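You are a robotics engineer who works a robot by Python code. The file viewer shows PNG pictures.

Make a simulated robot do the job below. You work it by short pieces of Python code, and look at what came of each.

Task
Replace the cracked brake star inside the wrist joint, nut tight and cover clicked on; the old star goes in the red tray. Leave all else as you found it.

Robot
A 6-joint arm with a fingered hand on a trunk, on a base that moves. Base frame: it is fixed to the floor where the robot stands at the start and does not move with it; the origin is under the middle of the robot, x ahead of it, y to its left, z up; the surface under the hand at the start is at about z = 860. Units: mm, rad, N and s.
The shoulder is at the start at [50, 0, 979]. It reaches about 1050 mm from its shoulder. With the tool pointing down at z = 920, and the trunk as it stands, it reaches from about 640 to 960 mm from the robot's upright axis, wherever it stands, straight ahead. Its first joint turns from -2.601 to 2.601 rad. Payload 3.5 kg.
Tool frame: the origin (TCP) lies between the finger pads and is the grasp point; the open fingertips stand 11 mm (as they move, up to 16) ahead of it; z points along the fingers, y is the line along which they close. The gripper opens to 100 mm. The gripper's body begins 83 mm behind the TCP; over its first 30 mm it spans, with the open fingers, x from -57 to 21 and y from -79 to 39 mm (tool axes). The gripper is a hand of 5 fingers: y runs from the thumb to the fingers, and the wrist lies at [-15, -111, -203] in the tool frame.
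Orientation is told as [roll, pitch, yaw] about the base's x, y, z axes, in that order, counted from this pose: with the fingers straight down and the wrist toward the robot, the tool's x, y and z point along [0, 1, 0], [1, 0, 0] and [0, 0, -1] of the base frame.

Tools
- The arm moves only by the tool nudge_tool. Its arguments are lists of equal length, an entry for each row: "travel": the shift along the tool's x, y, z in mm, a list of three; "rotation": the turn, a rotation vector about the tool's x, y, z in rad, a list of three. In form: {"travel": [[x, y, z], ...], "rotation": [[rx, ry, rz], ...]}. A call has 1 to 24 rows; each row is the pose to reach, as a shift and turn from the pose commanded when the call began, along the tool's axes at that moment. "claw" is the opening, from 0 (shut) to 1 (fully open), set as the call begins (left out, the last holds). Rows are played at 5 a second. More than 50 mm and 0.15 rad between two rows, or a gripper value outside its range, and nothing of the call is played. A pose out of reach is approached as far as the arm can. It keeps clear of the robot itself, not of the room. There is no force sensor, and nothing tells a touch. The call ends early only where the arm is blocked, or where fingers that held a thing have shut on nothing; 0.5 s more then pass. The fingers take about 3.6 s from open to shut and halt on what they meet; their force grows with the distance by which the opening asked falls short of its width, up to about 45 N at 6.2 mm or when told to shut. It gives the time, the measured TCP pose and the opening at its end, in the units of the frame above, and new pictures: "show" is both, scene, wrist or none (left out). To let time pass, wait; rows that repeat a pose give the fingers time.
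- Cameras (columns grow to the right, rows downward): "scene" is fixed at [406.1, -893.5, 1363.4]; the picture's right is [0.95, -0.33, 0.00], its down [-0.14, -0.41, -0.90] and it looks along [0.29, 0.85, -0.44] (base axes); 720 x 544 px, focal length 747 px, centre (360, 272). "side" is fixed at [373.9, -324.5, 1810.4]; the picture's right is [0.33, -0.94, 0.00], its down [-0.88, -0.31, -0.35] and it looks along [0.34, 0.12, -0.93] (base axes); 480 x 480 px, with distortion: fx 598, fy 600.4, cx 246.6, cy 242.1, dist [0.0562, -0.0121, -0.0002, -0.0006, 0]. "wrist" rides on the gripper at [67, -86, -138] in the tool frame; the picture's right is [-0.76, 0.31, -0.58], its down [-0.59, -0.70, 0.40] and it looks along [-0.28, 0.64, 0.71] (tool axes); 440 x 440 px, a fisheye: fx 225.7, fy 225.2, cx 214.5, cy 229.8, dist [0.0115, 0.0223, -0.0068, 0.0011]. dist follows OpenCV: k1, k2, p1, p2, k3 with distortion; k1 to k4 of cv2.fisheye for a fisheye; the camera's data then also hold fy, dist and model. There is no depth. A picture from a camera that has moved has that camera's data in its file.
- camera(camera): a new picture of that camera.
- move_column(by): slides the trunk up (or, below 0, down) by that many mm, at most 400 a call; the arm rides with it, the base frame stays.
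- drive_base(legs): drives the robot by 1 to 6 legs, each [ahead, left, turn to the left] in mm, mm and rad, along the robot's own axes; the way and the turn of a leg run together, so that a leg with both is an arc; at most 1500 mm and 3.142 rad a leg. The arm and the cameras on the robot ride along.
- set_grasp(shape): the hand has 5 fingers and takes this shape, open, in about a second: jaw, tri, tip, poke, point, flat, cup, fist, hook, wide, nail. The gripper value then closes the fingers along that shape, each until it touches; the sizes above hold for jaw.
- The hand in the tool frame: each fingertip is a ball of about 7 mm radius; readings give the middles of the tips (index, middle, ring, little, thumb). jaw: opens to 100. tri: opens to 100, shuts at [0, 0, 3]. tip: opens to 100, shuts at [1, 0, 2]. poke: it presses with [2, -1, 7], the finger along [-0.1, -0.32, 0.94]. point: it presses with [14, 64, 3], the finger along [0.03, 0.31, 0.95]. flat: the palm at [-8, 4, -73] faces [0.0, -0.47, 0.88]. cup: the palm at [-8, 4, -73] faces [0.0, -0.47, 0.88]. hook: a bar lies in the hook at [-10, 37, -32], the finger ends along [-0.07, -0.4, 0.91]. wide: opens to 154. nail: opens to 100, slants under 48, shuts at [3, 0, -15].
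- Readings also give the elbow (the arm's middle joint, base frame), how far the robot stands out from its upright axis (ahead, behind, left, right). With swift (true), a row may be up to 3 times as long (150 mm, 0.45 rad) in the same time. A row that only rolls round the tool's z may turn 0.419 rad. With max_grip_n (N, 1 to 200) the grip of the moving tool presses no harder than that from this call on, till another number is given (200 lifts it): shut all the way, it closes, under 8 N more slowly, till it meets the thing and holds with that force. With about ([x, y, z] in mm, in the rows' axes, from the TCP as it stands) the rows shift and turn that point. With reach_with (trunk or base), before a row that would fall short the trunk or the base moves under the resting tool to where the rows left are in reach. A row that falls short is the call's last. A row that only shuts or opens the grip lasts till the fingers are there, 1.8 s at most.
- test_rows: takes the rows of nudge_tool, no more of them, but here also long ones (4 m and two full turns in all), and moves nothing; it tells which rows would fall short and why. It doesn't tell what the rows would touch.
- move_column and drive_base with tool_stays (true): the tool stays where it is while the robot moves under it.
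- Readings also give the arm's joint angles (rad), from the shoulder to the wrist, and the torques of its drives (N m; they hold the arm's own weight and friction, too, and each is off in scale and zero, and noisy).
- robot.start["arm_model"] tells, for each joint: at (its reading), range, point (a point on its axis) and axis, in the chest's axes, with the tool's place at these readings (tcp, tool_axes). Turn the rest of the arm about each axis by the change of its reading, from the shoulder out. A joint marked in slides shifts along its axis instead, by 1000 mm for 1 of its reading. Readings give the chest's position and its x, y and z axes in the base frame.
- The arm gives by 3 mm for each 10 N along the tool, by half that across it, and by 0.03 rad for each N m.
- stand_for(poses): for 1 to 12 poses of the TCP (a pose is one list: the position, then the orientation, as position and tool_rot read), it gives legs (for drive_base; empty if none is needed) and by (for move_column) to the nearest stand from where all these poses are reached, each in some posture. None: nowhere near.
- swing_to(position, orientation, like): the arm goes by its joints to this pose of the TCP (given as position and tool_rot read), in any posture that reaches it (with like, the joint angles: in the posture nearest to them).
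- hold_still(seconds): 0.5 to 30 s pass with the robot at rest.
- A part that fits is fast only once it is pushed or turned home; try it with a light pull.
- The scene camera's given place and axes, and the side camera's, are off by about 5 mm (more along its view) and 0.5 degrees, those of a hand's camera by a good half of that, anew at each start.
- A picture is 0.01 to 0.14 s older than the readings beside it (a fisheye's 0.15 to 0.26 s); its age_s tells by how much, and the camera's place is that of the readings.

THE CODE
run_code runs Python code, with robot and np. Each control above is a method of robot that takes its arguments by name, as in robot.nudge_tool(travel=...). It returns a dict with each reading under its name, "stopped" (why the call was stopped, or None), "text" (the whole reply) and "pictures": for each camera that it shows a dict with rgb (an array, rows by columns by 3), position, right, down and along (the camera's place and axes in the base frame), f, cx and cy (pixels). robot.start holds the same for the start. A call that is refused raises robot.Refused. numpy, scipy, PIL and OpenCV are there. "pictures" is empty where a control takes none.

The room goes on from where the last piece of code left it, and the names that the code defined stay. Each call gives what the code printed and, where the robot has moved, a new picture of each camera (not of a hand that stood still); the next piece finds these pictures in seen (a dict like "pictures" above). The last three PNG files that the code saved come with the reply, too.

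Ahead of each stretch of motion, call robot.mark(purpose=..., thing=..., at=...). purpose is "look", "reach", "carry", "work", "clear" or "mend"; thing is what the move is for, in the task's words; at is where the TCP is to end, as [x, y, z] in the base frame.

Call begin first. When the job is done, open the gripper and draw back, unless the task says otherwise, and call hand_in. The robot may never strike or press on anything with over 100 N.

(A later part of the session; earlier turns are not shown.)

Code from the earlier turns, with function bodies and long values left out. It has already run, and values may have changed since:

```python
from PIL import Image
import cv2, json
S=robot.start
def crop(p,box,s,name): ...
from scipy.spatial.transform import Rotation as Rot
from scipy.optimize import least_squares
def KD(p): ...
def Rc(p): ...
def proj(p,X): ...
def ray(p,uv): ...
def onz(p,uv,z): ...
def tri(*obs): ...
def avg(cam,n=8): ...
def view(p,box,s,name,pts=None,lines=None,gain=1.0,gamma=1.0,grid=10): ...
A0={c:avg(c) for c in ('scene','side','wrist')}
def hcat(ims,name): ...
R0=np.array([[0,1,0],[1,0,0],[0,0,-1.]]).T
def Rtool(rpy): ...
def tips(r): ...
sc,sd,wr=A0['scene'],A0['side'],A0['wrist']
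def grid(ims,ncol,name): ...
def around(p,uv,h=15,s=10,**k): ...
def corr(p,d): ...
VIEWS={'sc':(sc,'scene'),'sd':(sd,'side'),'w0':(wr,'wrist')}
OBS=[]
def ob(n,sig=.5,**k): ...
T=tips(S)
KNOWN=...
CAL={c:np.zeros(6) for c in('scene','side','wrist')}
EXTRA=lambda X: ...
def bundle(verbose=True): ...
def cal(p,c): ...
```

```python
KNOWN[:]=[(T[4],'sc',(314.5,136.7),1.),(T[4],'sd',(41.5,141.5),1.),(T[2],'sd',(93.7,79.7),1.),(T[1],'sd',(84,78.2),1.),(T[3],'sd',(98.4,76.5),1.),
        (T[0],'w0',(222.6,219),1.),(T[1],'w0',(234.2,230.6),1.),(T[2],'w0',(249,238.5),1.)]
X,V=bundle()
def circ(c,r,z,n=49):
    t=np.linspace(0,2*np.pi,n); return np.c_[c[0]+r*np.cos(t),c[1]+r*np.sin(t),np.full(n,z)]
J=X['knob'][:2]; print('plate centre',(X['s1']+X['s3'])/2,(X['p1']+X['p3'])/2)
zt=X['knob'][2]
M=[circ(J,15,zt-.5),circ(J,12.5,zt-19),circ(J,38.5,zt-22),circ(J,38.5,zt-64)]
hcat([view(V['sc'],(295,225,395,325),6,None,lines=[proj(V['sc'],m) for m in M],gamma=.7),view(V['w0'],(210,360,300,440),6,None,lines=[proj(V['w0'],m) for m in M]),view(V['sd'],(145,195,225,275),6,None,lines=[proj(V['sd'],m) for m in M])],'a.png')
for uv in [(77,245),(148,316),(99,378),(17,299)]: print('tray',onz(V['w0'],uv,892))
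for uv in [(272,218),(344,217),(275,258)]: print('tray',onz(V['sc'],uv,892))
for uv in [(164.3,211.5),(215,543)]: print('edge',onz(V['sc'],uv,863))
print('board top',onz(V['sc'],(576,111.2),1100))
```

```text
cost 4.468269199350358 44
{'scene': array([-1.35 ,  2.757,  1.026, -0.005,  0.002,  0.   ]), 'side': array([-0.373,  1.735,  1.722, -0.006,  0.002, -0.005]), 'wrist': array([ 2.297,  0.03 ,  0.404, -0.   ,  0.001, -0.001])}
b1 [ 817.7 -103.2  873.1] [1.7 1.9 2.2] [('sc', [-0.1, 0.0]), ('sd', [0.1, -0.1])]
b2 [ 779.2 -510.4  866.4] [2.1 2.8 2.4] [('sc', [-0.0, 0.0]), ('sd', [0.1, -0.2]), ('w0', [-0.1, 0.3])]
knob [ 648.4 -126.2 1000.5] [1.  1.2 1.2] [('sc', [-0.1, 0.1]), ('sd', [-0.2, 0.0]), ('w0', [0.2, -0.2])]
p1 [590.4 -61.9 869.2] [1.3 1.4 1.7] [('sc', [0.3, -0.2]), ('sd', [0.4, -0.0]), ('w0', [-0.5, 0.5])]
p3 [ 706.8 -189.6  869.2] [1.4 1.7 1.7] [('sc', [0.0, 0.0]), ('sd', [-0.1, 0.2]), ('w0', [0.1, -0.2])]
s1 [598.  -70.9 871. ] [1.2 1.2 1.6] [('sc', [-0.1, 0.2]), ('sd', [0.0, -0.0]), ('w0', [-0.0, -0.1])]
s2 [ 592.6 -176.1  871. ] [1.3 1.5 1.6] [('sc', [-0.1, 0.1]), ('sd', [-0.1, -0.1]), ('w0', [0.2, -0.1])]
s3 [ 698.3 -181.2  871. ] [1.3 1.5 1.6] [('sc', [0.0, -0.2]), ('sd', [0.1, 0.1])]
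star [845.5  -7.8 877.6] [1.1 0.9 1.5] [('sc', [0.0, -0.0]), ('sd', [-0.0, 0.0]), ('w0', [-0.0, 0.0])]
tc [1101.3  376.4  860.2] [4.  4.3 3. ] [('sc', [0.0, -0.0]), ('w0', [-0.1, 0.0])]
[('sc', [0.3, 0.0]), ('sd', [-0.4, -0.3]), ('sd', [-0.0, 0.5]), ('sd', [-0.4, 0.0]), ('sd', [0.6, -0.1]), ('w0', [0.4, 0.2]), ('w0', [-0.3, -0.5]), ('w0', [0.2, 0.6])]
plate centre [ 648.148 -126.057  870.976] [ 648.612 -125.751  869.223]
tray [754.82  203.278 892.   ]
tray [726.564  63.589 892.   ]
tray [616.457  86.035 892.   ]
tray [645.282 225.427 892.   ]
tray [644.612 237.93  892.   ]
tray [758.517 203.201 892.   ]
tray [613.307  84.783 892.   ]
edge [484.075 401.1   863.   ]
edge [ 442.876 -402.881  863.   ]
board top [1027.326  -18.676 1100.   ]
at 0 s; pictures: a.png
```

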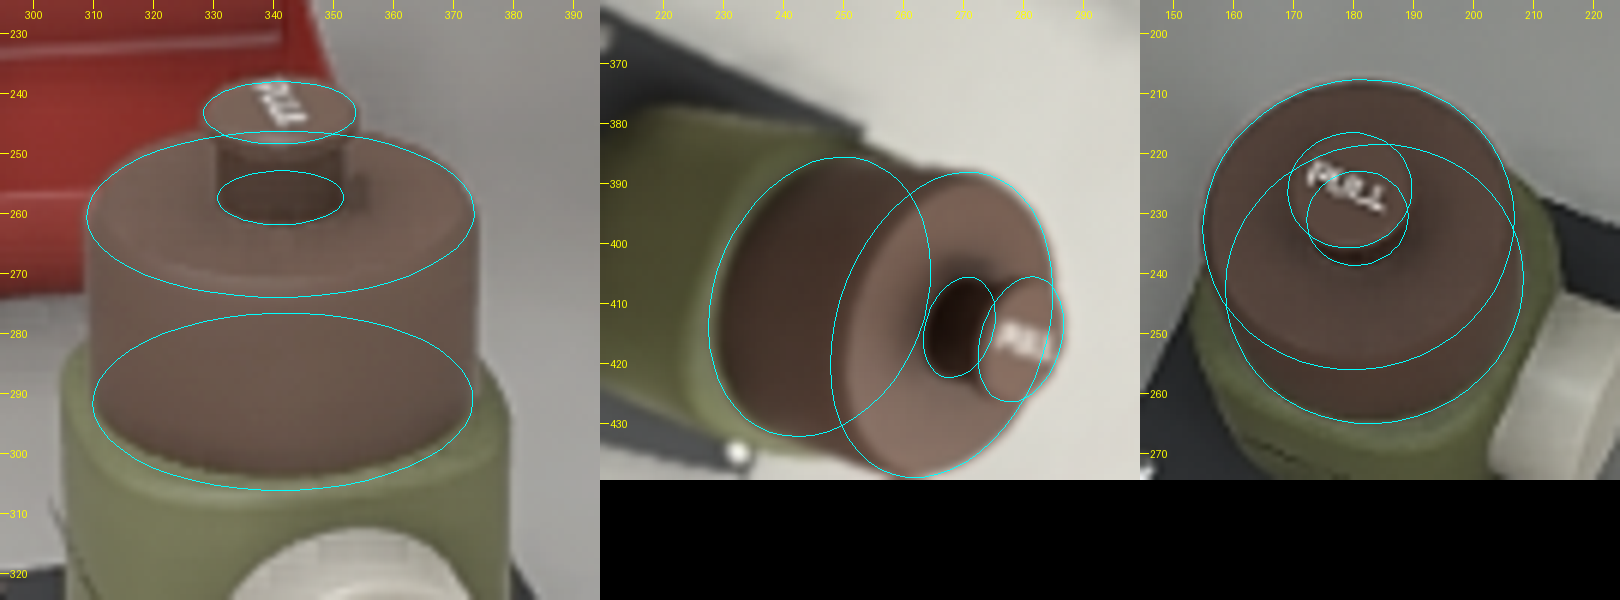

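```python
CMD={'p':np.array(S['position'],float),'R':Rtool([0,0,0])}
LOG=[]
def rep(r,tag=''):
    LOG.append((tag,CMD['p'].copy(),CMD['R'].copy(),{k:v for k,v in r.items() if k!='pictures'}))
    print(tag,'t',r['time'],'stop',r['stopped'],'pos',r['position'],'err',(np.array(r['position'])-CMD['p']).round(1),'rot',r['tool_rot'],'w',r['grip_width'])
    print('   tips',r['fingertips']);print('   q',r['joint angles'],'tau',r['joint torques'],'chest',r['chest position'])
    return r
def rows(poses):
    tr=[(CMD['R'].T@(np.array(p)-CMD['p'])).tolist() for p,R in poses]
    ro=[Rot.from_matrix(CMD['R'].T@R).as_rotvec().tolist() for p,R in poses]
    return dict(travel=tr,rotation=ro)
def play(poses,tag='',**k):
    r=robot.nudge_tool(**rows(poses),**k)
    CMD['p']=np.array(poses[-1][0],float);CMD['R']=poses[-1][1]
    rep(r,tag)
    if r['stopped']: print(r['text'])
    global LAST; LAST=r
    return r
def Ry(y): return Rtool([0,0,y])
def path(wps,R1=None,step=30,astep=.12,rad=25,nmin=2,rspan=(0,1)):
    pts=[CMD['p']]+[np.array(w,float) for w in wps]; D=[pts[0]]
    for i in range(1,len(pts)-1):
        a,b,c=pts[i-1:i+2]; la,lc=np.linalg.norm(a-b),np.linalg.norm(c-b)
        A=b+(a-b)/la*min(rad,la/2);C=b+(c-b)/lc*min(rad,lc/2)
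        D+=[(1-t)**2*A+2*t*(1-t)*b+t*t*C for t in np.linspace(0,1,12)]
    D=np.array(D+[pts[-1]]); s=np.r_[0,np.cumsum(np.linalg.norm(np.diff(D,axis=0),axis=1)+1e-9)]
    R1=CMD['R'] if R1 is None else R1; rv=Rot.from_matrix(CMD['R'].T@R1).as_rotvec()
    n=int(min(24,max(nmin,np.ceil(1.35*s[-1]/step),np.ceil(1.35*np.linalg.norm(rv)/astep/(rspan[1]-rspan[0])))))
    out=[]
    for t in np.arange(1,n+1)/n:
        e=.3*t+.7*(3*t*t-2*t**3); er=np.clip((e-rspan[0])/(rspan[1]-rspan[0]),0,1)
        out.append((np.array([np.interp(e*s[-1],s,D[:,j]) for j in range(3)]),CMD['R']@Rot.from_rotvec(rv*er).as_matrix()))
    return out
def stay(n=1): return [(CMD['p'].copy(),CMD['R'].copy())]*n
J=np.array([648.4,-126.1])
print(robot.test_rows(**rows([([J[0],J[1],1030],Ry(0)),([J[0],J[1],995],Ry(0)),([J[0],J[1],955],Ry(0)),([655,-290,915],Ry(0)),([740,-10,875],Ry(0)),([845,-8,875],Ry(0)),([686,145,885],Ry(0))]))['text'])
robot.mark(purpose='reach',thing='cover knob',at=[J[0],J[1]+2,997])
r=rep(robot.set_grasp(shape='tri'))
r=play(path([[J[0],J[1]+2,1060],[J[0],J[1]+2,1030]]),claw=.48)
```

```text
every row is in reach
fingertips at the last pose, as now bent (base frame): [[742.0, 150.0, 884.0], [744.0, 133.0, 880.0], [744.0, 116.0, 884.0], [740.0, 101.0, 905.0], [629.0, 144.0, 881.0]]
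 t 0.9 stop None pos [737.2, 84.6, 1070.3] err [ 0.  -0.4  0. ] rot [-0.002, -0.002, 0.0] w 100.0
   tips [[9.2, 54.4, -0.2], [-9.1, 56.8, 3.0], [-24.0, -15.9, -35.4], [-35.5, -13.5, -42.3], [0.3, -58.3, 2.3]]
   q [-0.119, 2.039, 0.0, 0.171, -0.073, -1.396, 0.106] tau [-0.66, 15.6, 0.01, 11.66, -0.07, 0.75, -0.13] chest [-0.5, 0.8, 979.7]
 t 4.4 stop None pos [648.6, -125.9, 1029.9] err [ 0.2 -1.8 -0.1] rot [-0.002, -0.002, 0.0] w 48.2
   tips [[9.1, 31.1, 3.9], [-9.2, 31.5, 4.6], [-24.2, -17.4, -40.8], [-32.4, -16.0, -49.1], [-0.3, -32.0, 3.1]]
   q [0.281, 2.032, 0.0, 0.087, 0.169, -1.407, -0.255] tau [-0.49, 12.99, -0.22, 11.41, 0.09, 0.61, -0.1] chest [-0.7, 0.3, 979.7]
at 4 s; pictures: scene, wrist, side
```

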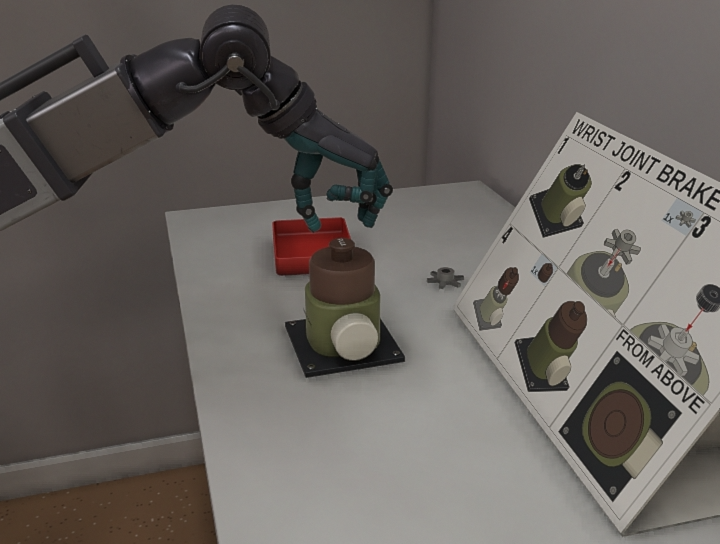

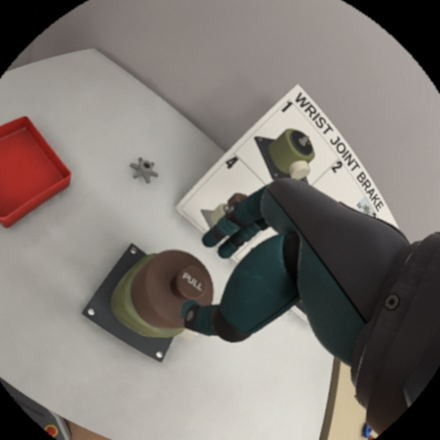

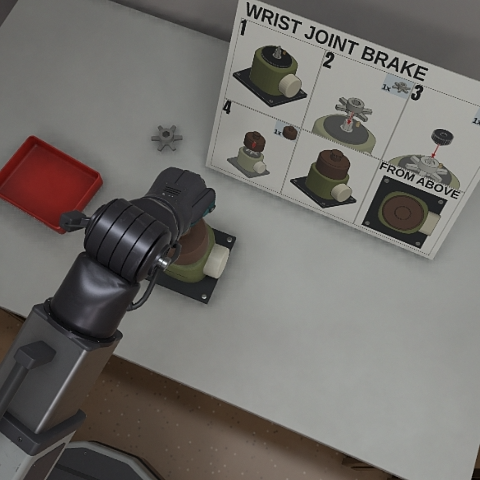

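```python
r1=LAST
w1=avg('wrist',10); sc1=avg('scene',4)
print({k:v for k,v in w1.items() if k not in('rgb','flt')})
W=cal(w1,'wrist')
ns=['knob','s1','s2','star','tc','b1','p1']
s4=X['s1']+X['s3']-X['s2']
PP=[X[n] for n in ns]+[s4]
grid([around(W,proj(W,x)[0],h=18,pts=proj(W,x)) for x in PP],4,'a.png')
print([(n,proj(W,x)[0].round(1).tolist()) for n,x in zip(ns+['s4'],PP)])
T1=tips(r1)
hcat([view(W,(165,205,275,345),6,None,proj(W,T1),gamma=.7),view(cal(sc1,'scene'),(285,160,405,280),7,None,proj(cal(sc1,'scene'),T1),gamma=.6)],'b.png')
print(proj(W,T1),proj(cal(sc1,'scene'),T1))
```

```text
{'position': array([ 562.8,  -57.6, 1167.6]), 'right': array([ 0.307, -0.756,  0.578]), 'down': array([-0.702, -0.591, -0.399]), 'along': array([ 0.643, -0.283, -0.712]), 'f': 225.7, 'cx': 214.5, 'cy': 229.8, 'fy': 225.2, 'dist': array([ 0.011,  0.022, -0.007,  0.001]), 'model': 'fisheye', 'age_s': 0.25, 'sd': np.float64(6.236770600738774)}
[('knob', [190.4, 283.4]), ('s1', [89.2, 312.3]), ('s2', [157.6, 355.5]), ('star', [145.5, 165.8]), ('tc', [92.5, 47.8]), ('b1', [179.7, 209.8]), ('p1', [79.9, 313.5]), ('s4', [132.2, 250.8])]
[[210.169 240.671]
 [225.682 252.538]
 [264.623 299.813]
 [282.637 300.989]
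 [192.661 311.965]] [[363.605 216.552]
 [369.148 222.632]
 [332.202 195.089]
 [335.527 190.247]
 [314.599 225.662]]
at 4 s; pictures: a.png, b.png
```

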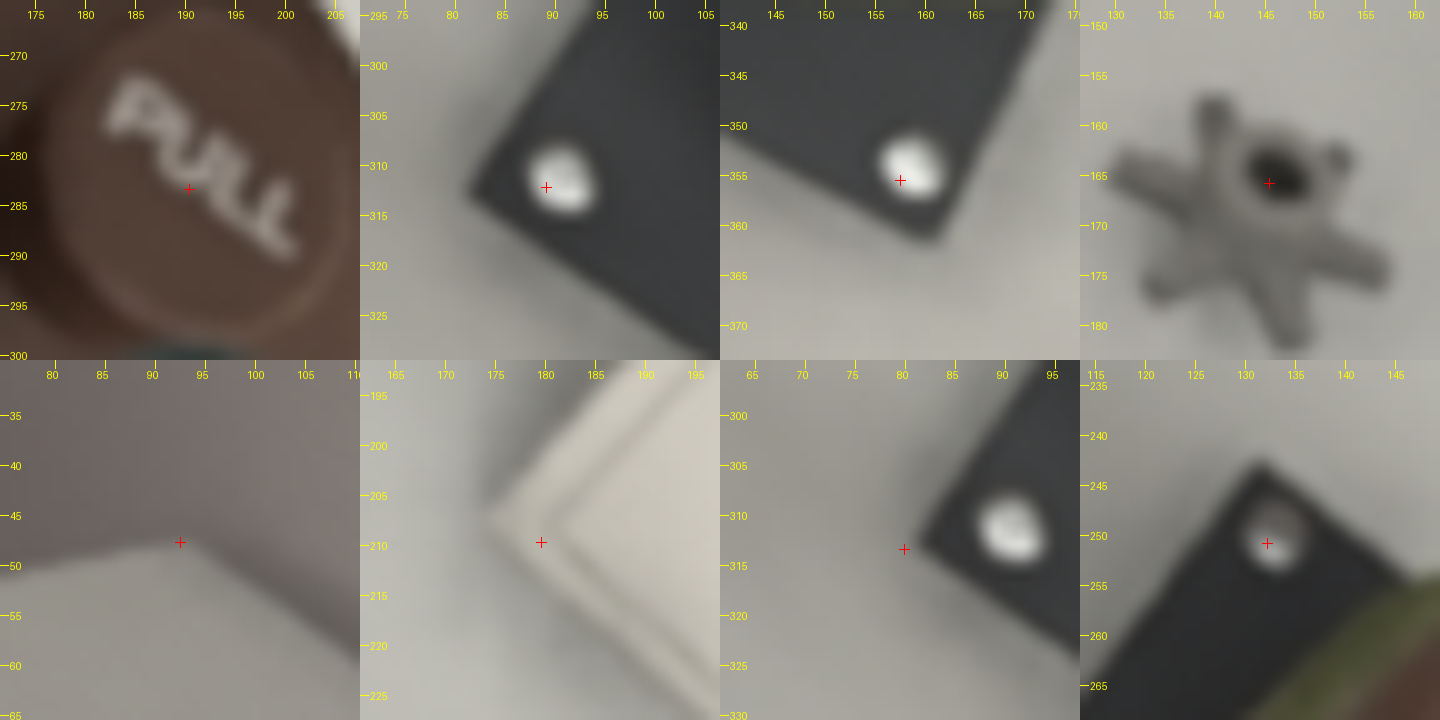

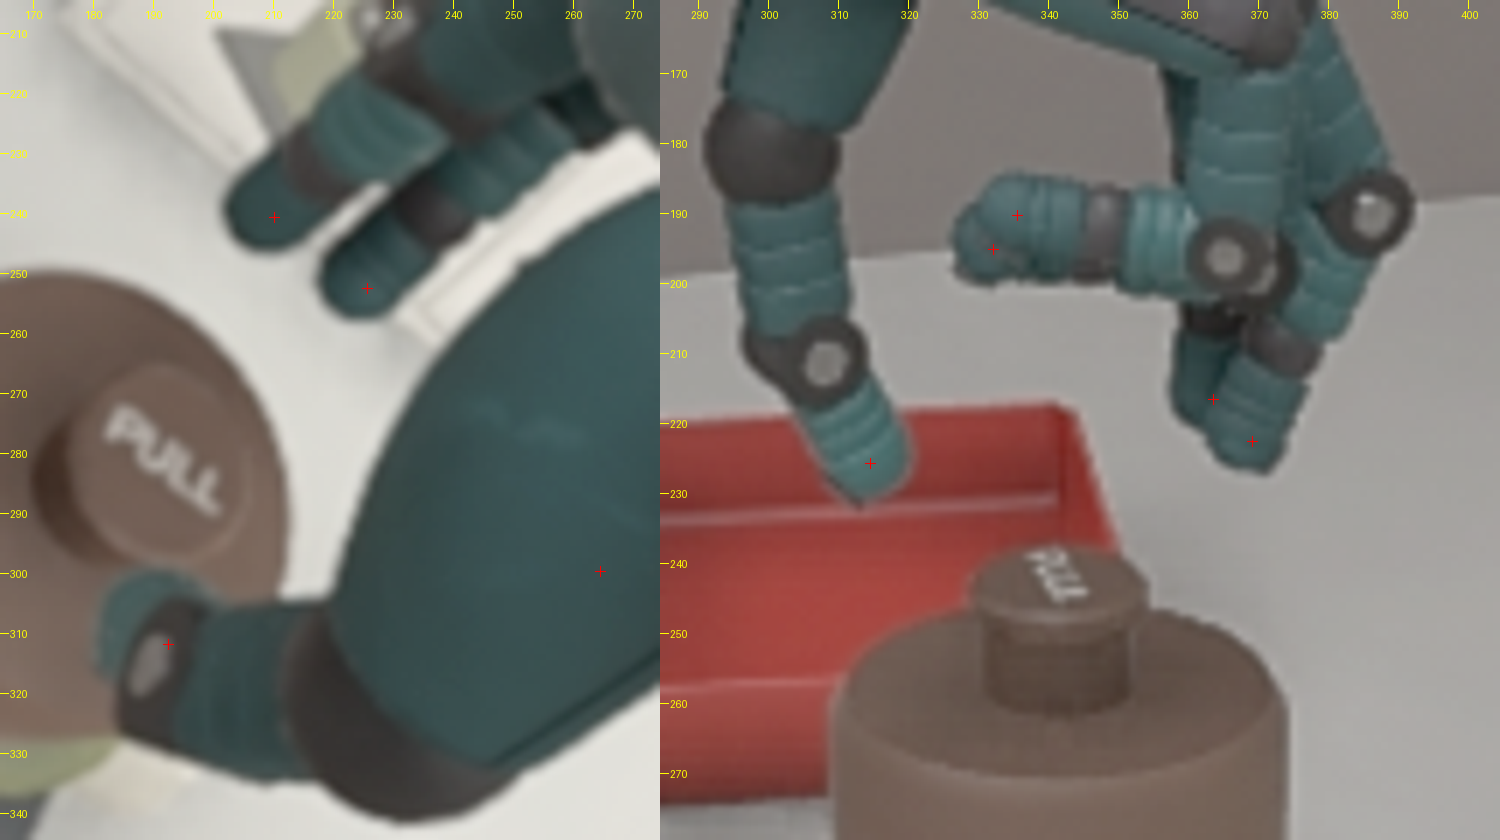

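```python
def mount(p,r):
    R=Rtool(r['tool_rot']); return R.T@(np.array(p['position'])-r['position']), R.T@Rc(p)
m0=mount(wr,S);m1=mount(w1,r1)
print(m0[0],m1[0],Rot.from_matrix(m0[1].T@m1[1]).as_rotvec())
print(mount(seen['wrist'],r1)[0])
MP=(m0[0]+m1[0])/2; MR=m0[1]
def fromtcp(p,r):
    q=dict(p);R=Rtool(r['tool_rot']);q['position']=np.array(r['position'])+R@MP; q['right'],q['down'],q['along']=(R@MR).T; return q
ob('knob',w1=(191.4,281.4));ob('s1',w1=(90.6,311.4));ob('s2',w1=(158.6,354.3));ob('star',w1=(146.1,165.0),sig=.3);ob('tc',w1=(93.6,47.2),sig=.8);ob('b1',w1=(180.3,208.3),sig=.7);ob('p1',w1=(81.3,312.7),sig=.8)
ob('s4',w1=(133,249.9),w0=(209.1,365.7))
KNOWN+=[(T1[4],'sc',(314.3,225.0),1.),(T1[1],'sc',(368.3,221.5),1.),(T1[0],'w1',(209.3,239.3),1.),(T1[1],'w1',(224.6,251),1.)]
EXTRA=lambda X:[(X['s1'][2]-X['s2'][2])/.2,(X['s1'][2]-X['s3'][2])/.2,(X['s1'][2]-X['s4'][2])/.2,(X['p1'][2]-X['p3'][2])/.2,(X['tc'][2]-860)/5,*(((X['s1']+X['s2']+X['s3']+X['s4'])/4-X['knob'])[:2]/.2)]
VIEWS['w0']=(wr,'wrist');VIEWS['w1']=(w1,'wrist')
X,V=bundle()
VIEWS['w0']=(fromtcp(wr,S),'wrist');VIEWS['w1']=(fromtcp(w1,r1),'wrist')
X,V=bundle()
```

```text
[  66.262  -87.4   -137.566] [  68.024  -85.524 -138.008] [-0.001 -0.001 -0.001]
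[  68.024  -85.524 -138.008]
cost 10.914301514043089 70
{'scene': array([ 0.833,  2.984,  0.8  , -0.005,  0.001, -0.004]), 'side': array([ 0.267,  2.029,  1.588, -0.005,  0.002, -0.009]), 'wrist': array([ 2.634,  1.223,  0.181,  0.002,  0.   , -0.004])}
b1 [ 819.1 -103.2  873.4] [1.2 1.1 1.5] [('sc', [-0.0, -0.1]), ('sd', [-0.0, -0.3]), ('w1', [-0.1, 0.4])]
b2 [ 781.6 -510.9  867.1] [1.7 1.7 1.9] [('sc', [0.1, 0.0]), ('sd', [-0.1, -0.1]), ('w0', [-0.0, 0.3])]
knob [ 649.2 -127.1 1000.6] [0.6 0.6 0.8] [('sc', [0.0, -0.0]), ('sd', [-0.1, 0.1]), ('w0', [0.2, -0.2]), ('w1', [-0.0, 0.4])]
p1 [591.1 -63.6 869.3] [0.9 0.9 1.2] [('sc', [0.2, -0.2]), ('sd', [0.6, 0.1]), ('w0', [-0.3, 0.5]), ('w1', [-0.2, -0.2])]
p3 [ 708.1 -190.4  869.3] [1.1 1.2 1.2] [('sc', [0.0, 0.1]), ('sd', [-0.1, 0.2]), ('w0', [0.0, -0.2])]
s1 [598.8 -72.4 871. ] [0.7 0.7 1. ] [('sc', [-0.1, 0.1]), ('sd', [0.2, 0.1]), ('w0', [0.1, -0.2]), ('w1', [-0.3, -0.2])]
s2 [ 593.9 -177.5  871. ] [0.8 0.8 1. ] [('sc', [-0.0, 0.0]), ('sd', [0.0, -0.1]), ('w0', [0.2, -0.1]), ('w1', [-0.2, -0.0])]
s3 [ 699.7 -181.8  871. ] [0.9 0.9 1. ] [('sc', [0.1, -0.2]), ('sd', [-0.0, 0.1])]
s4 [704.2 -76.7 871. ] [0.8 0.8 1. ] [('w1', [-0.1, 0.1]), ('w0', [0.1, -0.3])]
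star [846.1  -8.  877.9] [0.8 0.7 1. ] [('sc', [-0.0, -0.0]), ('sd', [-0.0, 0.0]), ('w0', [0.0, -0.1]), ('w1', [0.0, 0.1])]
tc [1101.1  377.1  860.8] [3.5 3.6 2.6] [('sc', [0.1, 0.0]), ('w0', [0.3, -0.1]), ('w1', [-0.4, 0.1])]
[('sc', [0.2, -0.3]), ('sd', [-0.7, -0.5]), ('sd', [-0.1, 0.6]), ('sd', [-0.4, 0.0]), ('sd', [0.6, -0.1]), ('w0', [0.1, -0.1]), ('w0', [-0.6, -0.7]), ('w0', [-0.1, 0.4]), ('sc', [-0.5, 0.3]), ('sc', [0.1, 1.0]), ('w1', [0.7, 0.1]), ('w1', [0.9, 0.3])]
cost 9.949602975322556 70
{'scene': array([ 0.301,  3.105, -2.72 , -0.006,  0.002, -0.003]), 'side': array([ 0.367,  2.641, -1.245, -0.005,  0.003, -0.008]), 'wrist': array([ 2.549,  0.939, -0.303,  0.   ,  0.   , -0.004])}
b1 [ 819.2 -103.9  872.7] [1.2 1.1 1.5] [('sc', [-0.0, -0.1]), ('sd', [0.0, -0.3]), ('w1', [-0.1, 0.4])]
b2 [ 781.4 -512.9  866.6] [1.7 1.7 1.9] [('sc', [0.1, -0.0]), ('sd', [-0.0, -0.0]), ('w0', [-0.1, 0.2])]
knob [ 648.8 -127.7 1000.4] [0.6 0.6 0.8] [('sc', [-0.0, 0.0]), ('sd', [-0.1, 0.1]), ('w0', [0.1, -0.0]), ('w1', [0.0, 0.3])]
p1 [590.6 -63.9 868.6] [0.9 0.9 1.2] [('sc', [0.2, -0.2]), ('sd', [0.5, 0.1]), ('w0', [-0.2, 0.5]), ('w1', [-0.2, -0.3])]
p3 [ 707.9 -191.2  868.6] [1.1 1.2 1.2] [('sc', [0.0, 0.1]), ('sd', [-0.1, 0.2]), ('w0', [0.0, -0.3])]
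s1 [598.3 -72.8 870.4] [0.7 0.7 1. ] [('sc', [-0.1, 0.2]), ('sd', [0.2, 0.1]), ('w0', [0.2, -0.1]), ('w1', [-0.3, -0.2])]
s2 [ 593.2 -178.2  870.4] [0.8 0.8 1. ] [('sc', [-0.1, 0.1]), ('sd', [0.0, -0.1]), ('w0', [0.2, -0.2]), ('w1', [-0.2, -0.1])]
s3 [ 699.5 -182.7  870.3] [0.9 0.9 1. ] [('sc', [0.1, -0.2]), ('sd', [-0.0, 0.1])]
s4 [704.  -77.2 870.4] [0.8 0.8 1. ] [('w1', [-0.2, 0.1]), ('w0', [0.1, -0.3])]
star [846.6  -8.3 877.1] [0.8 0.7 1. ] [('sc', [-0.0, 0.0]), ('sd', [-0.0, -0.0]), ('w0', [0.1, -0.0]), ('w1', [-0.0, 0.0])]
tc [1102.3  377.3  860.1] [3.5 3.6 2.6] [('sc', [0.1, -0.1]), ('w0', [0.3, -0.1]), ('w1', [-0.5, 0.3])]
[('sc', [0.3, -0.3]), ('sd', [-0.6, -0.6]), ('sd', [-0.2, 0.6]), ('sd', [-0.5, 0.1]), ('sd', [0.5, 0.0]), ('w0', [0.3, 0.7]), ('w0', [-0.5, 0.0]), ('w0', [-0.0, 1.1]), ('sc', [-0.2, 0.0]), ('sc', [0.1, 0.7]), ('w1', [0.4, -0.8]), ('w1', [0.6, -0.6])]
at 4 s; pictures: none, as the robot has not moved
```

```python
J=np.array([649.0,-127.4])
robot.mark(purpose='reach',thing='cover knob',at=[648.2,-127.4,994.3])
r=play(path([CMD['p']+[-.4,-1.7,-35.6]],step=12))
r=play(stay(2),claw=0,max_grip_n=30,show='both')
def look(r=None,name='a.png',c=None,hs=45,hw=60,lines=None,pts=None,gamma=.7,n=4,side=False):
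    r=r or LAST
    w=cal(fromtcp(avg('wrist',n*2),r),'wrist'); s=cal(avg('scene',n),'scene')
    c=np.array(r['position']) if c is None else c
    cams=[(w,hw),(s,hs)]
    if side: cams.append((cal(avg('side',n),'side'),hs*3//4))
    Wd=780 if not side else 600
    hcat([around(p,proj(p,c)[0],h=h,s=Wd/2/h,grid=10,gamma=gamma,pts=None if pts is None else proj(p,pts),lines=[proj(p,m) for m in (lines or [])]) for p,h in cams],name)
    return [p for p,h in cams]
_=look(pts=tips(r))
```

```text
t 5.9 stop None pos [648.9, -127.2, 993.7] err [ 0.9 -1.4 -0.7] rot [-0.001, -0.002, 0.0] w 48.2
   tips [[9.1, 31.1, 3.9], [-9.2, 31.5, 4.6], [-24.2, -17.4, -40.8], [-32.4, -16.0, -49.1], [-0.3, -32.0, 3.1]]
   q [0.283, 1.974, 0.0, 0.073, 0.173, -1.349, -0.265] tau [-1.36, 12.8, -0.23, 10.49, 0.06, 0.79, -0.05] chest [-0.7, 0.3, 979.7]
 t 8.0 stop None pos [649.7, -126.5, 993.4] err [ 1.7 -0.7 -1. ] rot [-0.002, -0.002, 0.0] w 17.6
   tips [[7.3, 14.3, 4.6], [-9.4, 15.4, 3.8], [-22.9, -19.6, -47.7], [-31.1, -17.4, -57.7], [0.9, -17.3, 3.0]]
   q [0.281, 1.972, 0.0, 0.073, 0.171, -1.347, -0.267] tau [1.04, 14.51, -0.09, 9.42, -0.23, 0.8, -0.13] chest [-0.4, 0.5, 979.7]
at 8 s; pictures: scene, wrist, side, a.png
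```

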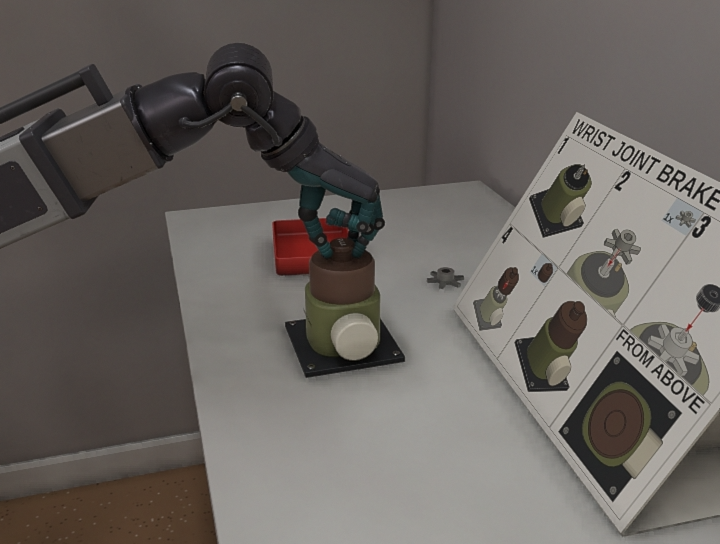

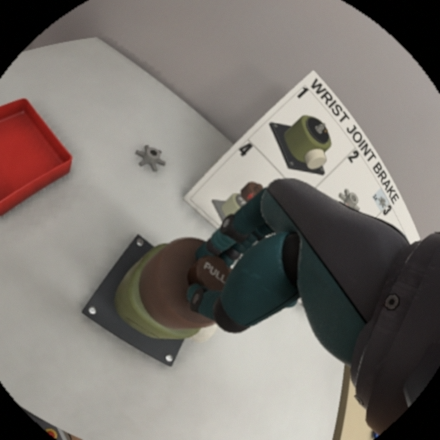

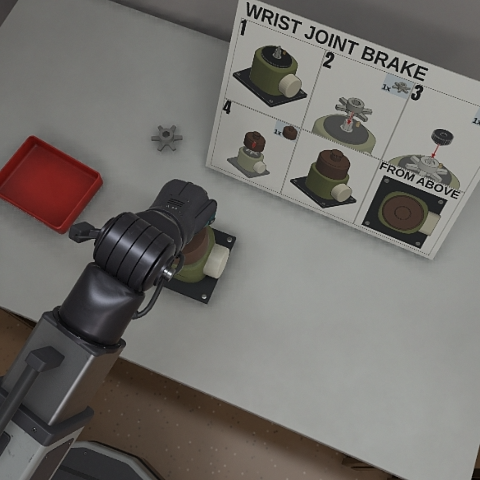

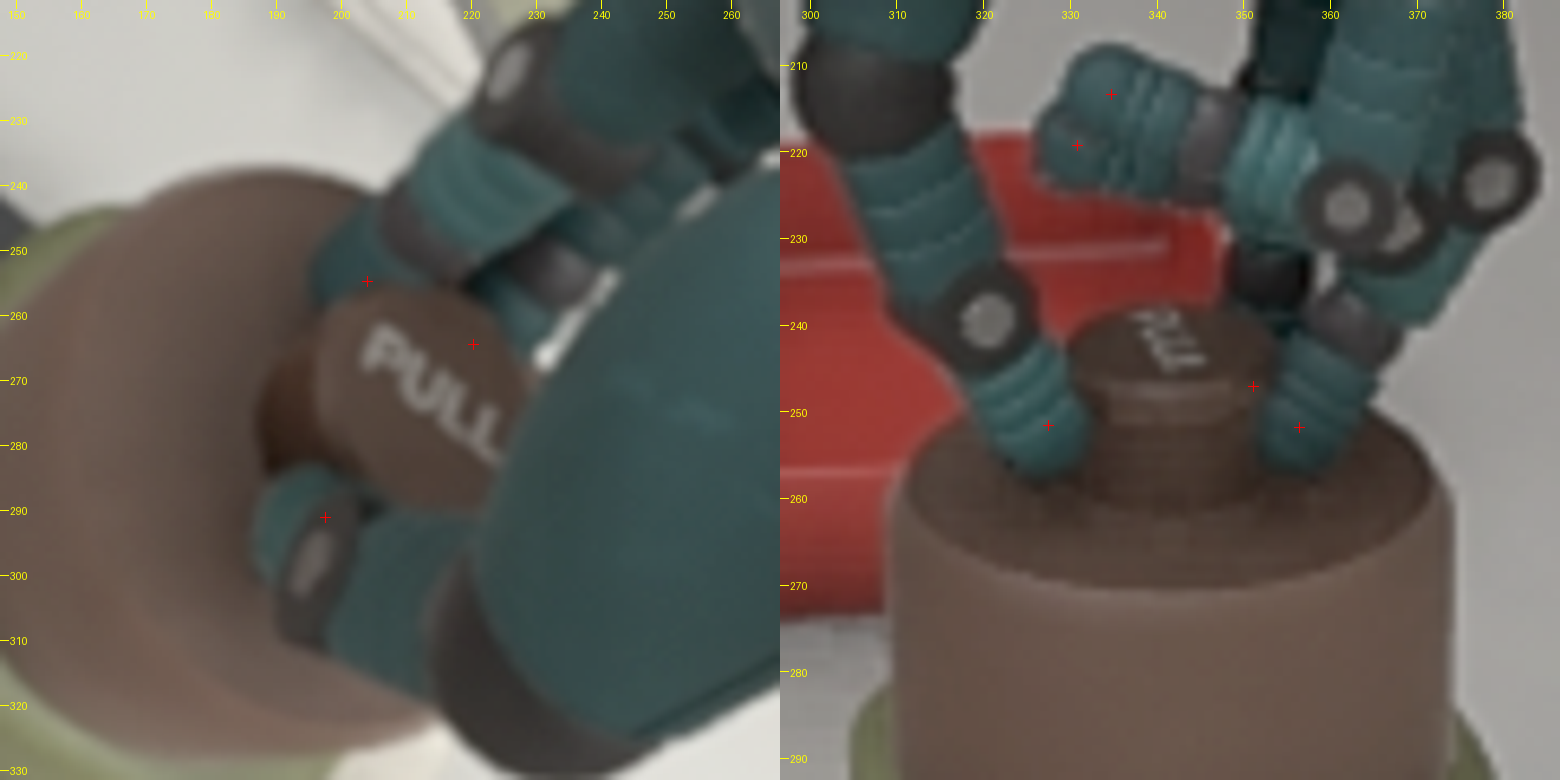

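```python
COVER_CMD=CMD['p'].copy()
robot.mark(purpose='work',thing='cover (pull it off)',at=(CMD['p']+[0,0,60]).tolist())
p=CMD['p'].copy()
r=play([(p+[0,0,d],CMD['R']) for d in (2,5,8,11,15,20,28,38,50,60)])
_=look(c=np.array([J[0],J[1],985]),hs=70,hw=90)
```

```text
t 10.5 stop None pos [649.7, -126.3, 1053.9] err [ 1.7 -0.5 -0.5] rot [-0.002, -0.002, 0.0] w 10.6
   tips [[7.2, 5.5, 2.0], [-9.6, 14.1, 3.4], [-23.2, -18.6, -54.5], [-32.2, -16.6, -62.9], [3.6, -15.3, 0.8]]
   q [0.284, 2.07, 0.0, 0.099, 0.171, -1.445, -0.251] tau [-0.15, 13.84, 0.03, 12.34, 0.11, 0.7, -0.13] chest [-0.7, 0.3, 979.7]
at 10 s; pictures: scene, wrist, side, a.png
```

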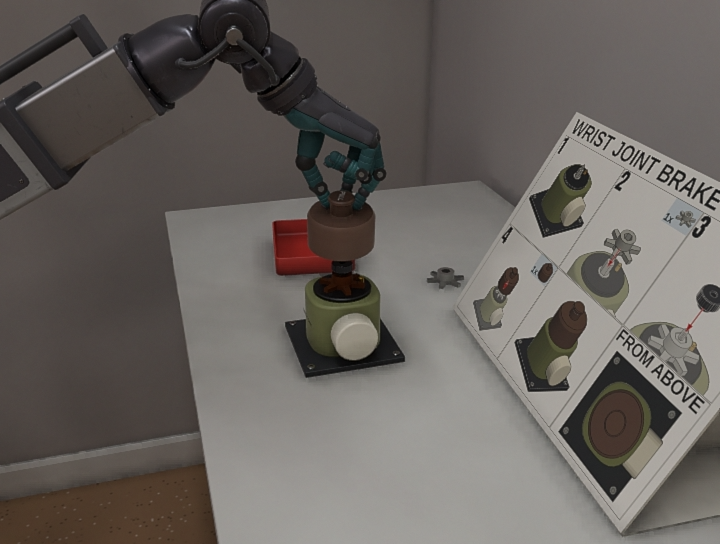

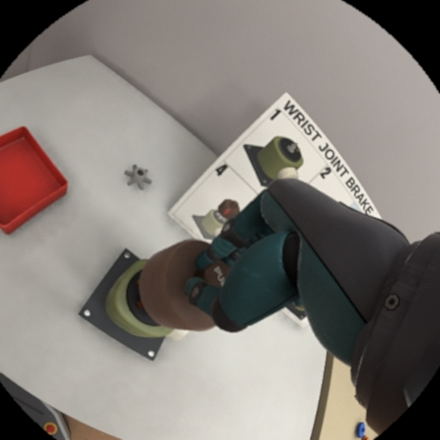

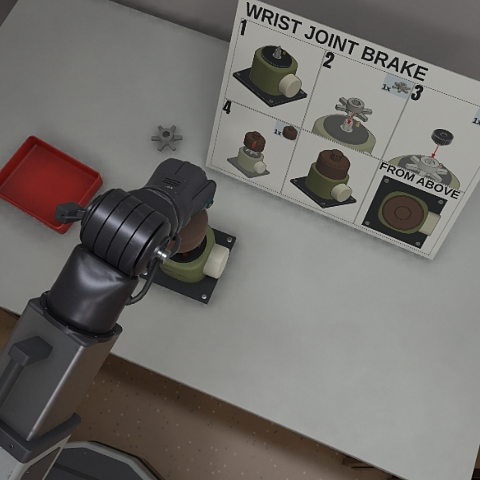

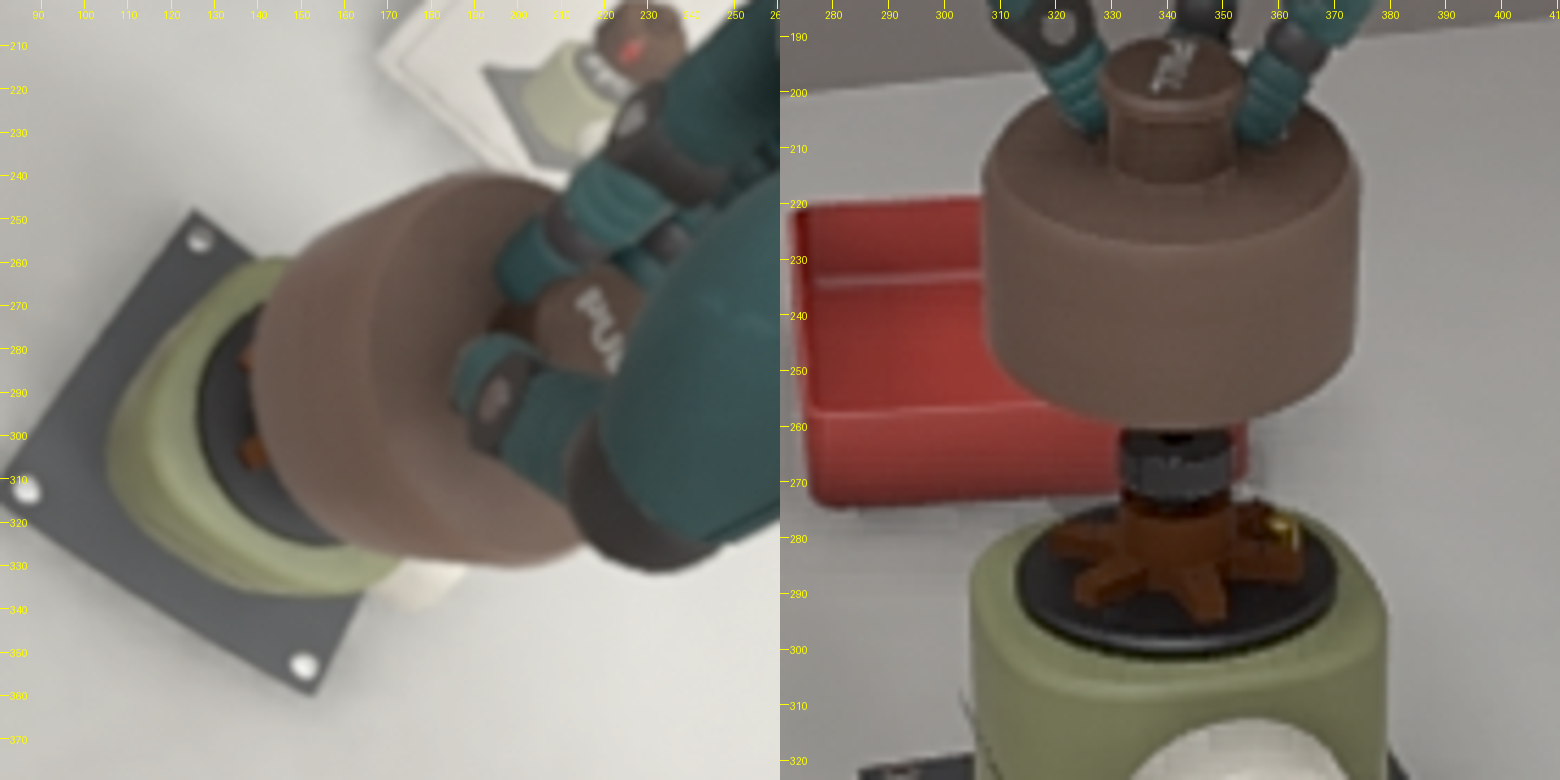

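```python
w,s=_
Xk,e=tri((s,(340.8,195.8)),(w,(221.5,278.5)));print(Xk,e)
def covermodel(c,zt): return [circ(c,15,zt-1),circ(c,12.5,zt-18.3),circ(c,39,zt-22),circ(c,39,zt-60.5)]
_=look(c=np.array([J[0],J[1],1020]),hs=50,hw=70,lines=covermodel(Xk,Xk[2]))
def ctr(r):
    t=np.array(r['fingertips'])[[0,1,4],:2];A=2*(t[1:]-t[0]);b=(t[1:]**2).sum(1)-(t[0]**2).sum();c=np.linalg.solve(A,b);return c,np.linalg.norm(t[0]-c)
print(ctr(r))
print(robot.camera(camera='scene')['text'])
```

```text
[ 646.659 -134.621 1062.049] [[0.0, -0.0], [-0.0, 0.0]]
(array([-7.575, -2.654]), np.float64(16.876143276939505))
taken
at 10 s; pictures: a.png
```

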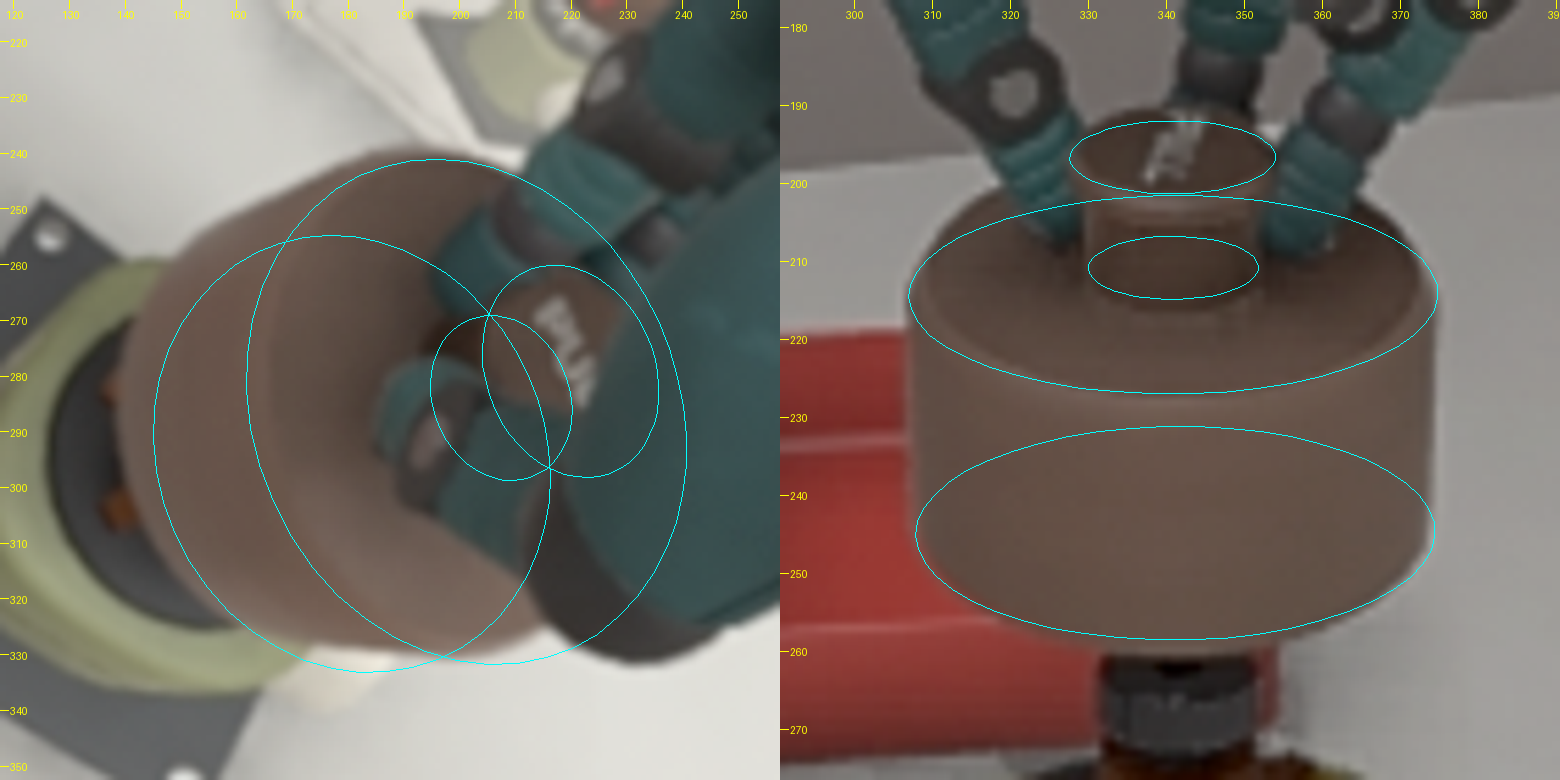

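```python
def circ3(c,ax,r,n=181):
    ax=np.array(ax,float);ax/=np.linalg.norm(ax);a=np.cross([0,1,0],ax);a/=np.linalg.norm(a);b=np.cross(ax,a);t=np.linspace(0,2*np.pi,n)
    return np.array(c)+r*(np.outer(np.cos(t),a)+np.outer(np.sin(t),b))
def sdist(poly,uv): 
    return -cv2.pointPolygonTest((poly*100).astype(np.float32).reshape(-1,1,2),(float(uv[0]*100),float(uv[1]*100)),True)/100
def f(x):
    ax=np.array([x[0],x[1],1]);ax/=np.linalg.norm(ax);C=circ3(Xk-ax*x[2],ax,38.7)
    return [sdist(proj(w,C),uv) for uv in [(138.7,287.8),(153.4,252.8),(146.2,312.1),(166,326.4)]]+[sdist(proj(s,C),uv) for uv in [(341.2,260.6),(318.7,255.8),(363.6,255.4)]]
sol=least_squares(f,[0.01,-.1,60],diff_step=1e-2);print(sol.x,sol.fun)
ax=np.array([*sol.x[:2],1]);ax/=np.linalg.norm(ax); bot=Xk-ax*sol.x[2];print(bot)
Rl=Rot.align_vectors([[0,0,1]],[ax])[0];print(Rl.as_rotvec(),Rl.apply(bot-CMD['p']))
```

```text
[-0.013 -0.159 62.667] [-0.498  0.247  0.4    0.07   0.091 -0.22   0.209]
[ 647.444 -124.781 1000.164]
[-0.158  0.013  0.   ] [ -1.237  -7.509 -53.712]
at 10 s; pictures: none, as the robot has not moved
```

```python
Rlev=Rot.from_rotvec([-.14,.012,0]).as_matrix()@CMD['R']
robot.mark(purpose='carry',thing='cover',at=[655,-290,915])
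r=play(path([[655,-290,1058],[655,-290,925]],Rlev,step=28,rad=50,rspan=(0,.7))+[([655,-290,z],Rlev) for z in (920,917,915)],max_grip_n=18)
_=look(c=np.array([655,-297,890]),hs=60,hw=70,lines=[circ([654,-297.5],39,861)])
```

```text
t 11.6 stop stopped in row 4: the held thing left the tool; the commanded pose is now the measured one pos [650.9, -188.0, 1054.1] err [ -4.1 102.  139.1] rot [-0.036, 0.002, 0.001] w 0.1
   tips [[9.3, 4.0, 0.9], [-9.1, 4.5, 3.2], [-23.7, -17.0, -41.1], [-33.0, -16.0, -49.4], [-0.6, -7.0, 3.3]]
   q [0.377, 2.058, 0.0, 0.117, 0.197, -1.443, -0.354] tau [-1.14, 13.74, -0.21, 11.52, 0.16, 0.71, -0.06] chest [-1.2, 0.5, 979.3]
time: 11.6
position: [650.9, -188.0, 1054.1]
tool_rot: [-0.036, 0.002, 0.001]
grip_width: 0.1
shape: tri
fingertips: [[9.3, 4.0, 0.9], [-9.1, 4.5, 3.2], [-23.7, -17.0, -41.1], [-33.0, -16.0, -49.4], [-0.6, -7.0, 3.3]]
joint angles: [0.377, 2.058, 0.0, 0.117, 0.197, -1.443, -0.354]
joint torques: [-1.14, 13.74, -0.21, 11.52, 0.16, 0.71, -0.06]
elbow: [459.3, -161.9, 1212.3]
joints allow a turn about the tool's z of: [1.745, -0.524]
trunk travel left (down, up): [-474.0, 236.0]
robot x, y, heading: [-0.3, -2.1, 0.004]
stands out: [693.0, 310.0, 310.0, 310.0]
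chest position: [-1.2, 0.5, 979.3]
chest axes: [[1.0, 0.0001, 0.0008], [-0.0001, 1.0, 0.0], [-0.0008, 0.0, 1.0]]
stopped in row 4: the held thing left the tool; the commanded pose is now the measured one
at 18 s; pictures: scene, wrist, side, a.png
```

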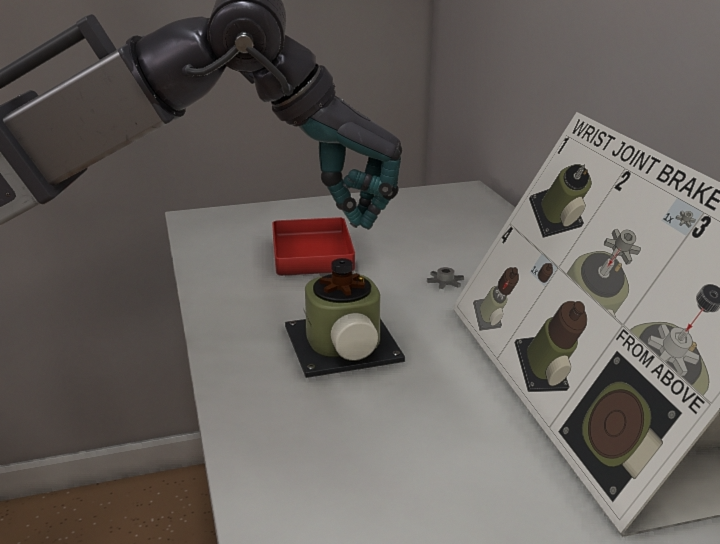

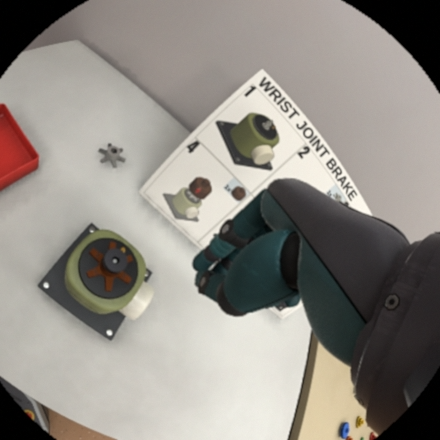

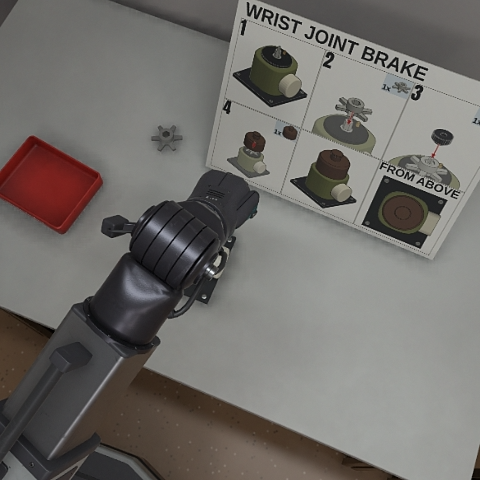

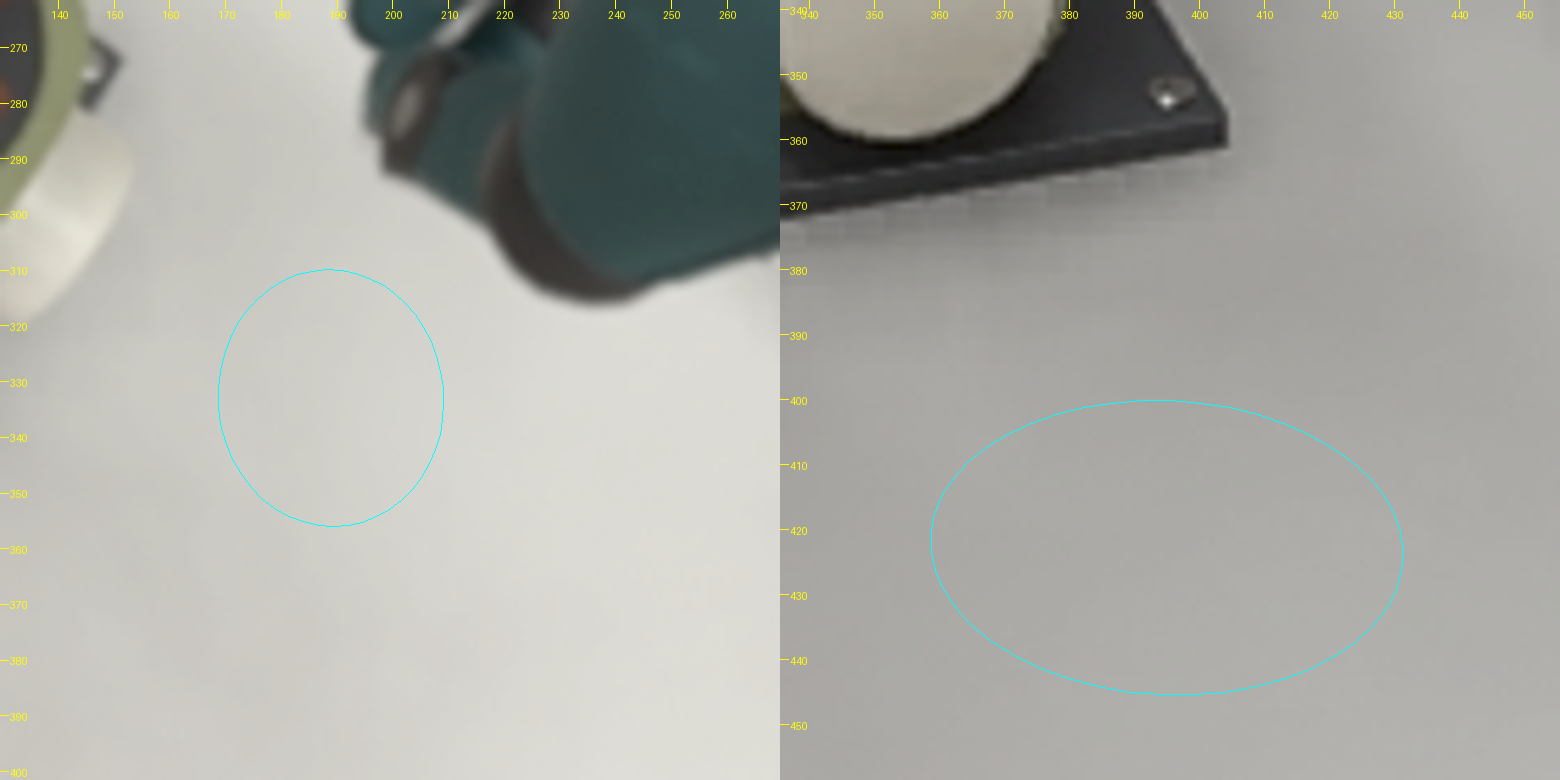

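```python
ghostw,ghosts=_
CMD['p']=np.array(r['position'],float);CMD['R']=Rtool(r['tool_rot'])
r2=r
w2=avg('wrist',10);s2=avg('scene',4);d2=avg('side',4)
def nd(a,b):
    a=a['flt'];b=b['flt'];k=np.median((a+5)/(b+5),axis=(0,1)); return np.clip(128+6*(a-b*k),0,255).astype(np.uint8)
hcat([Image.fromarray(ghostw['rgb']).resize((880,880)),Image.fromarray(nd(ghostw,w2)).resize((880,880))],'a.png')
view(w2,(0,0,440,440),3,'b.png',grid=20)
Image.fromarray(nd(ghosts,s2)).save('c.png')
```

```text
at 25 s; pictures: a.png, b.png, c.png
```

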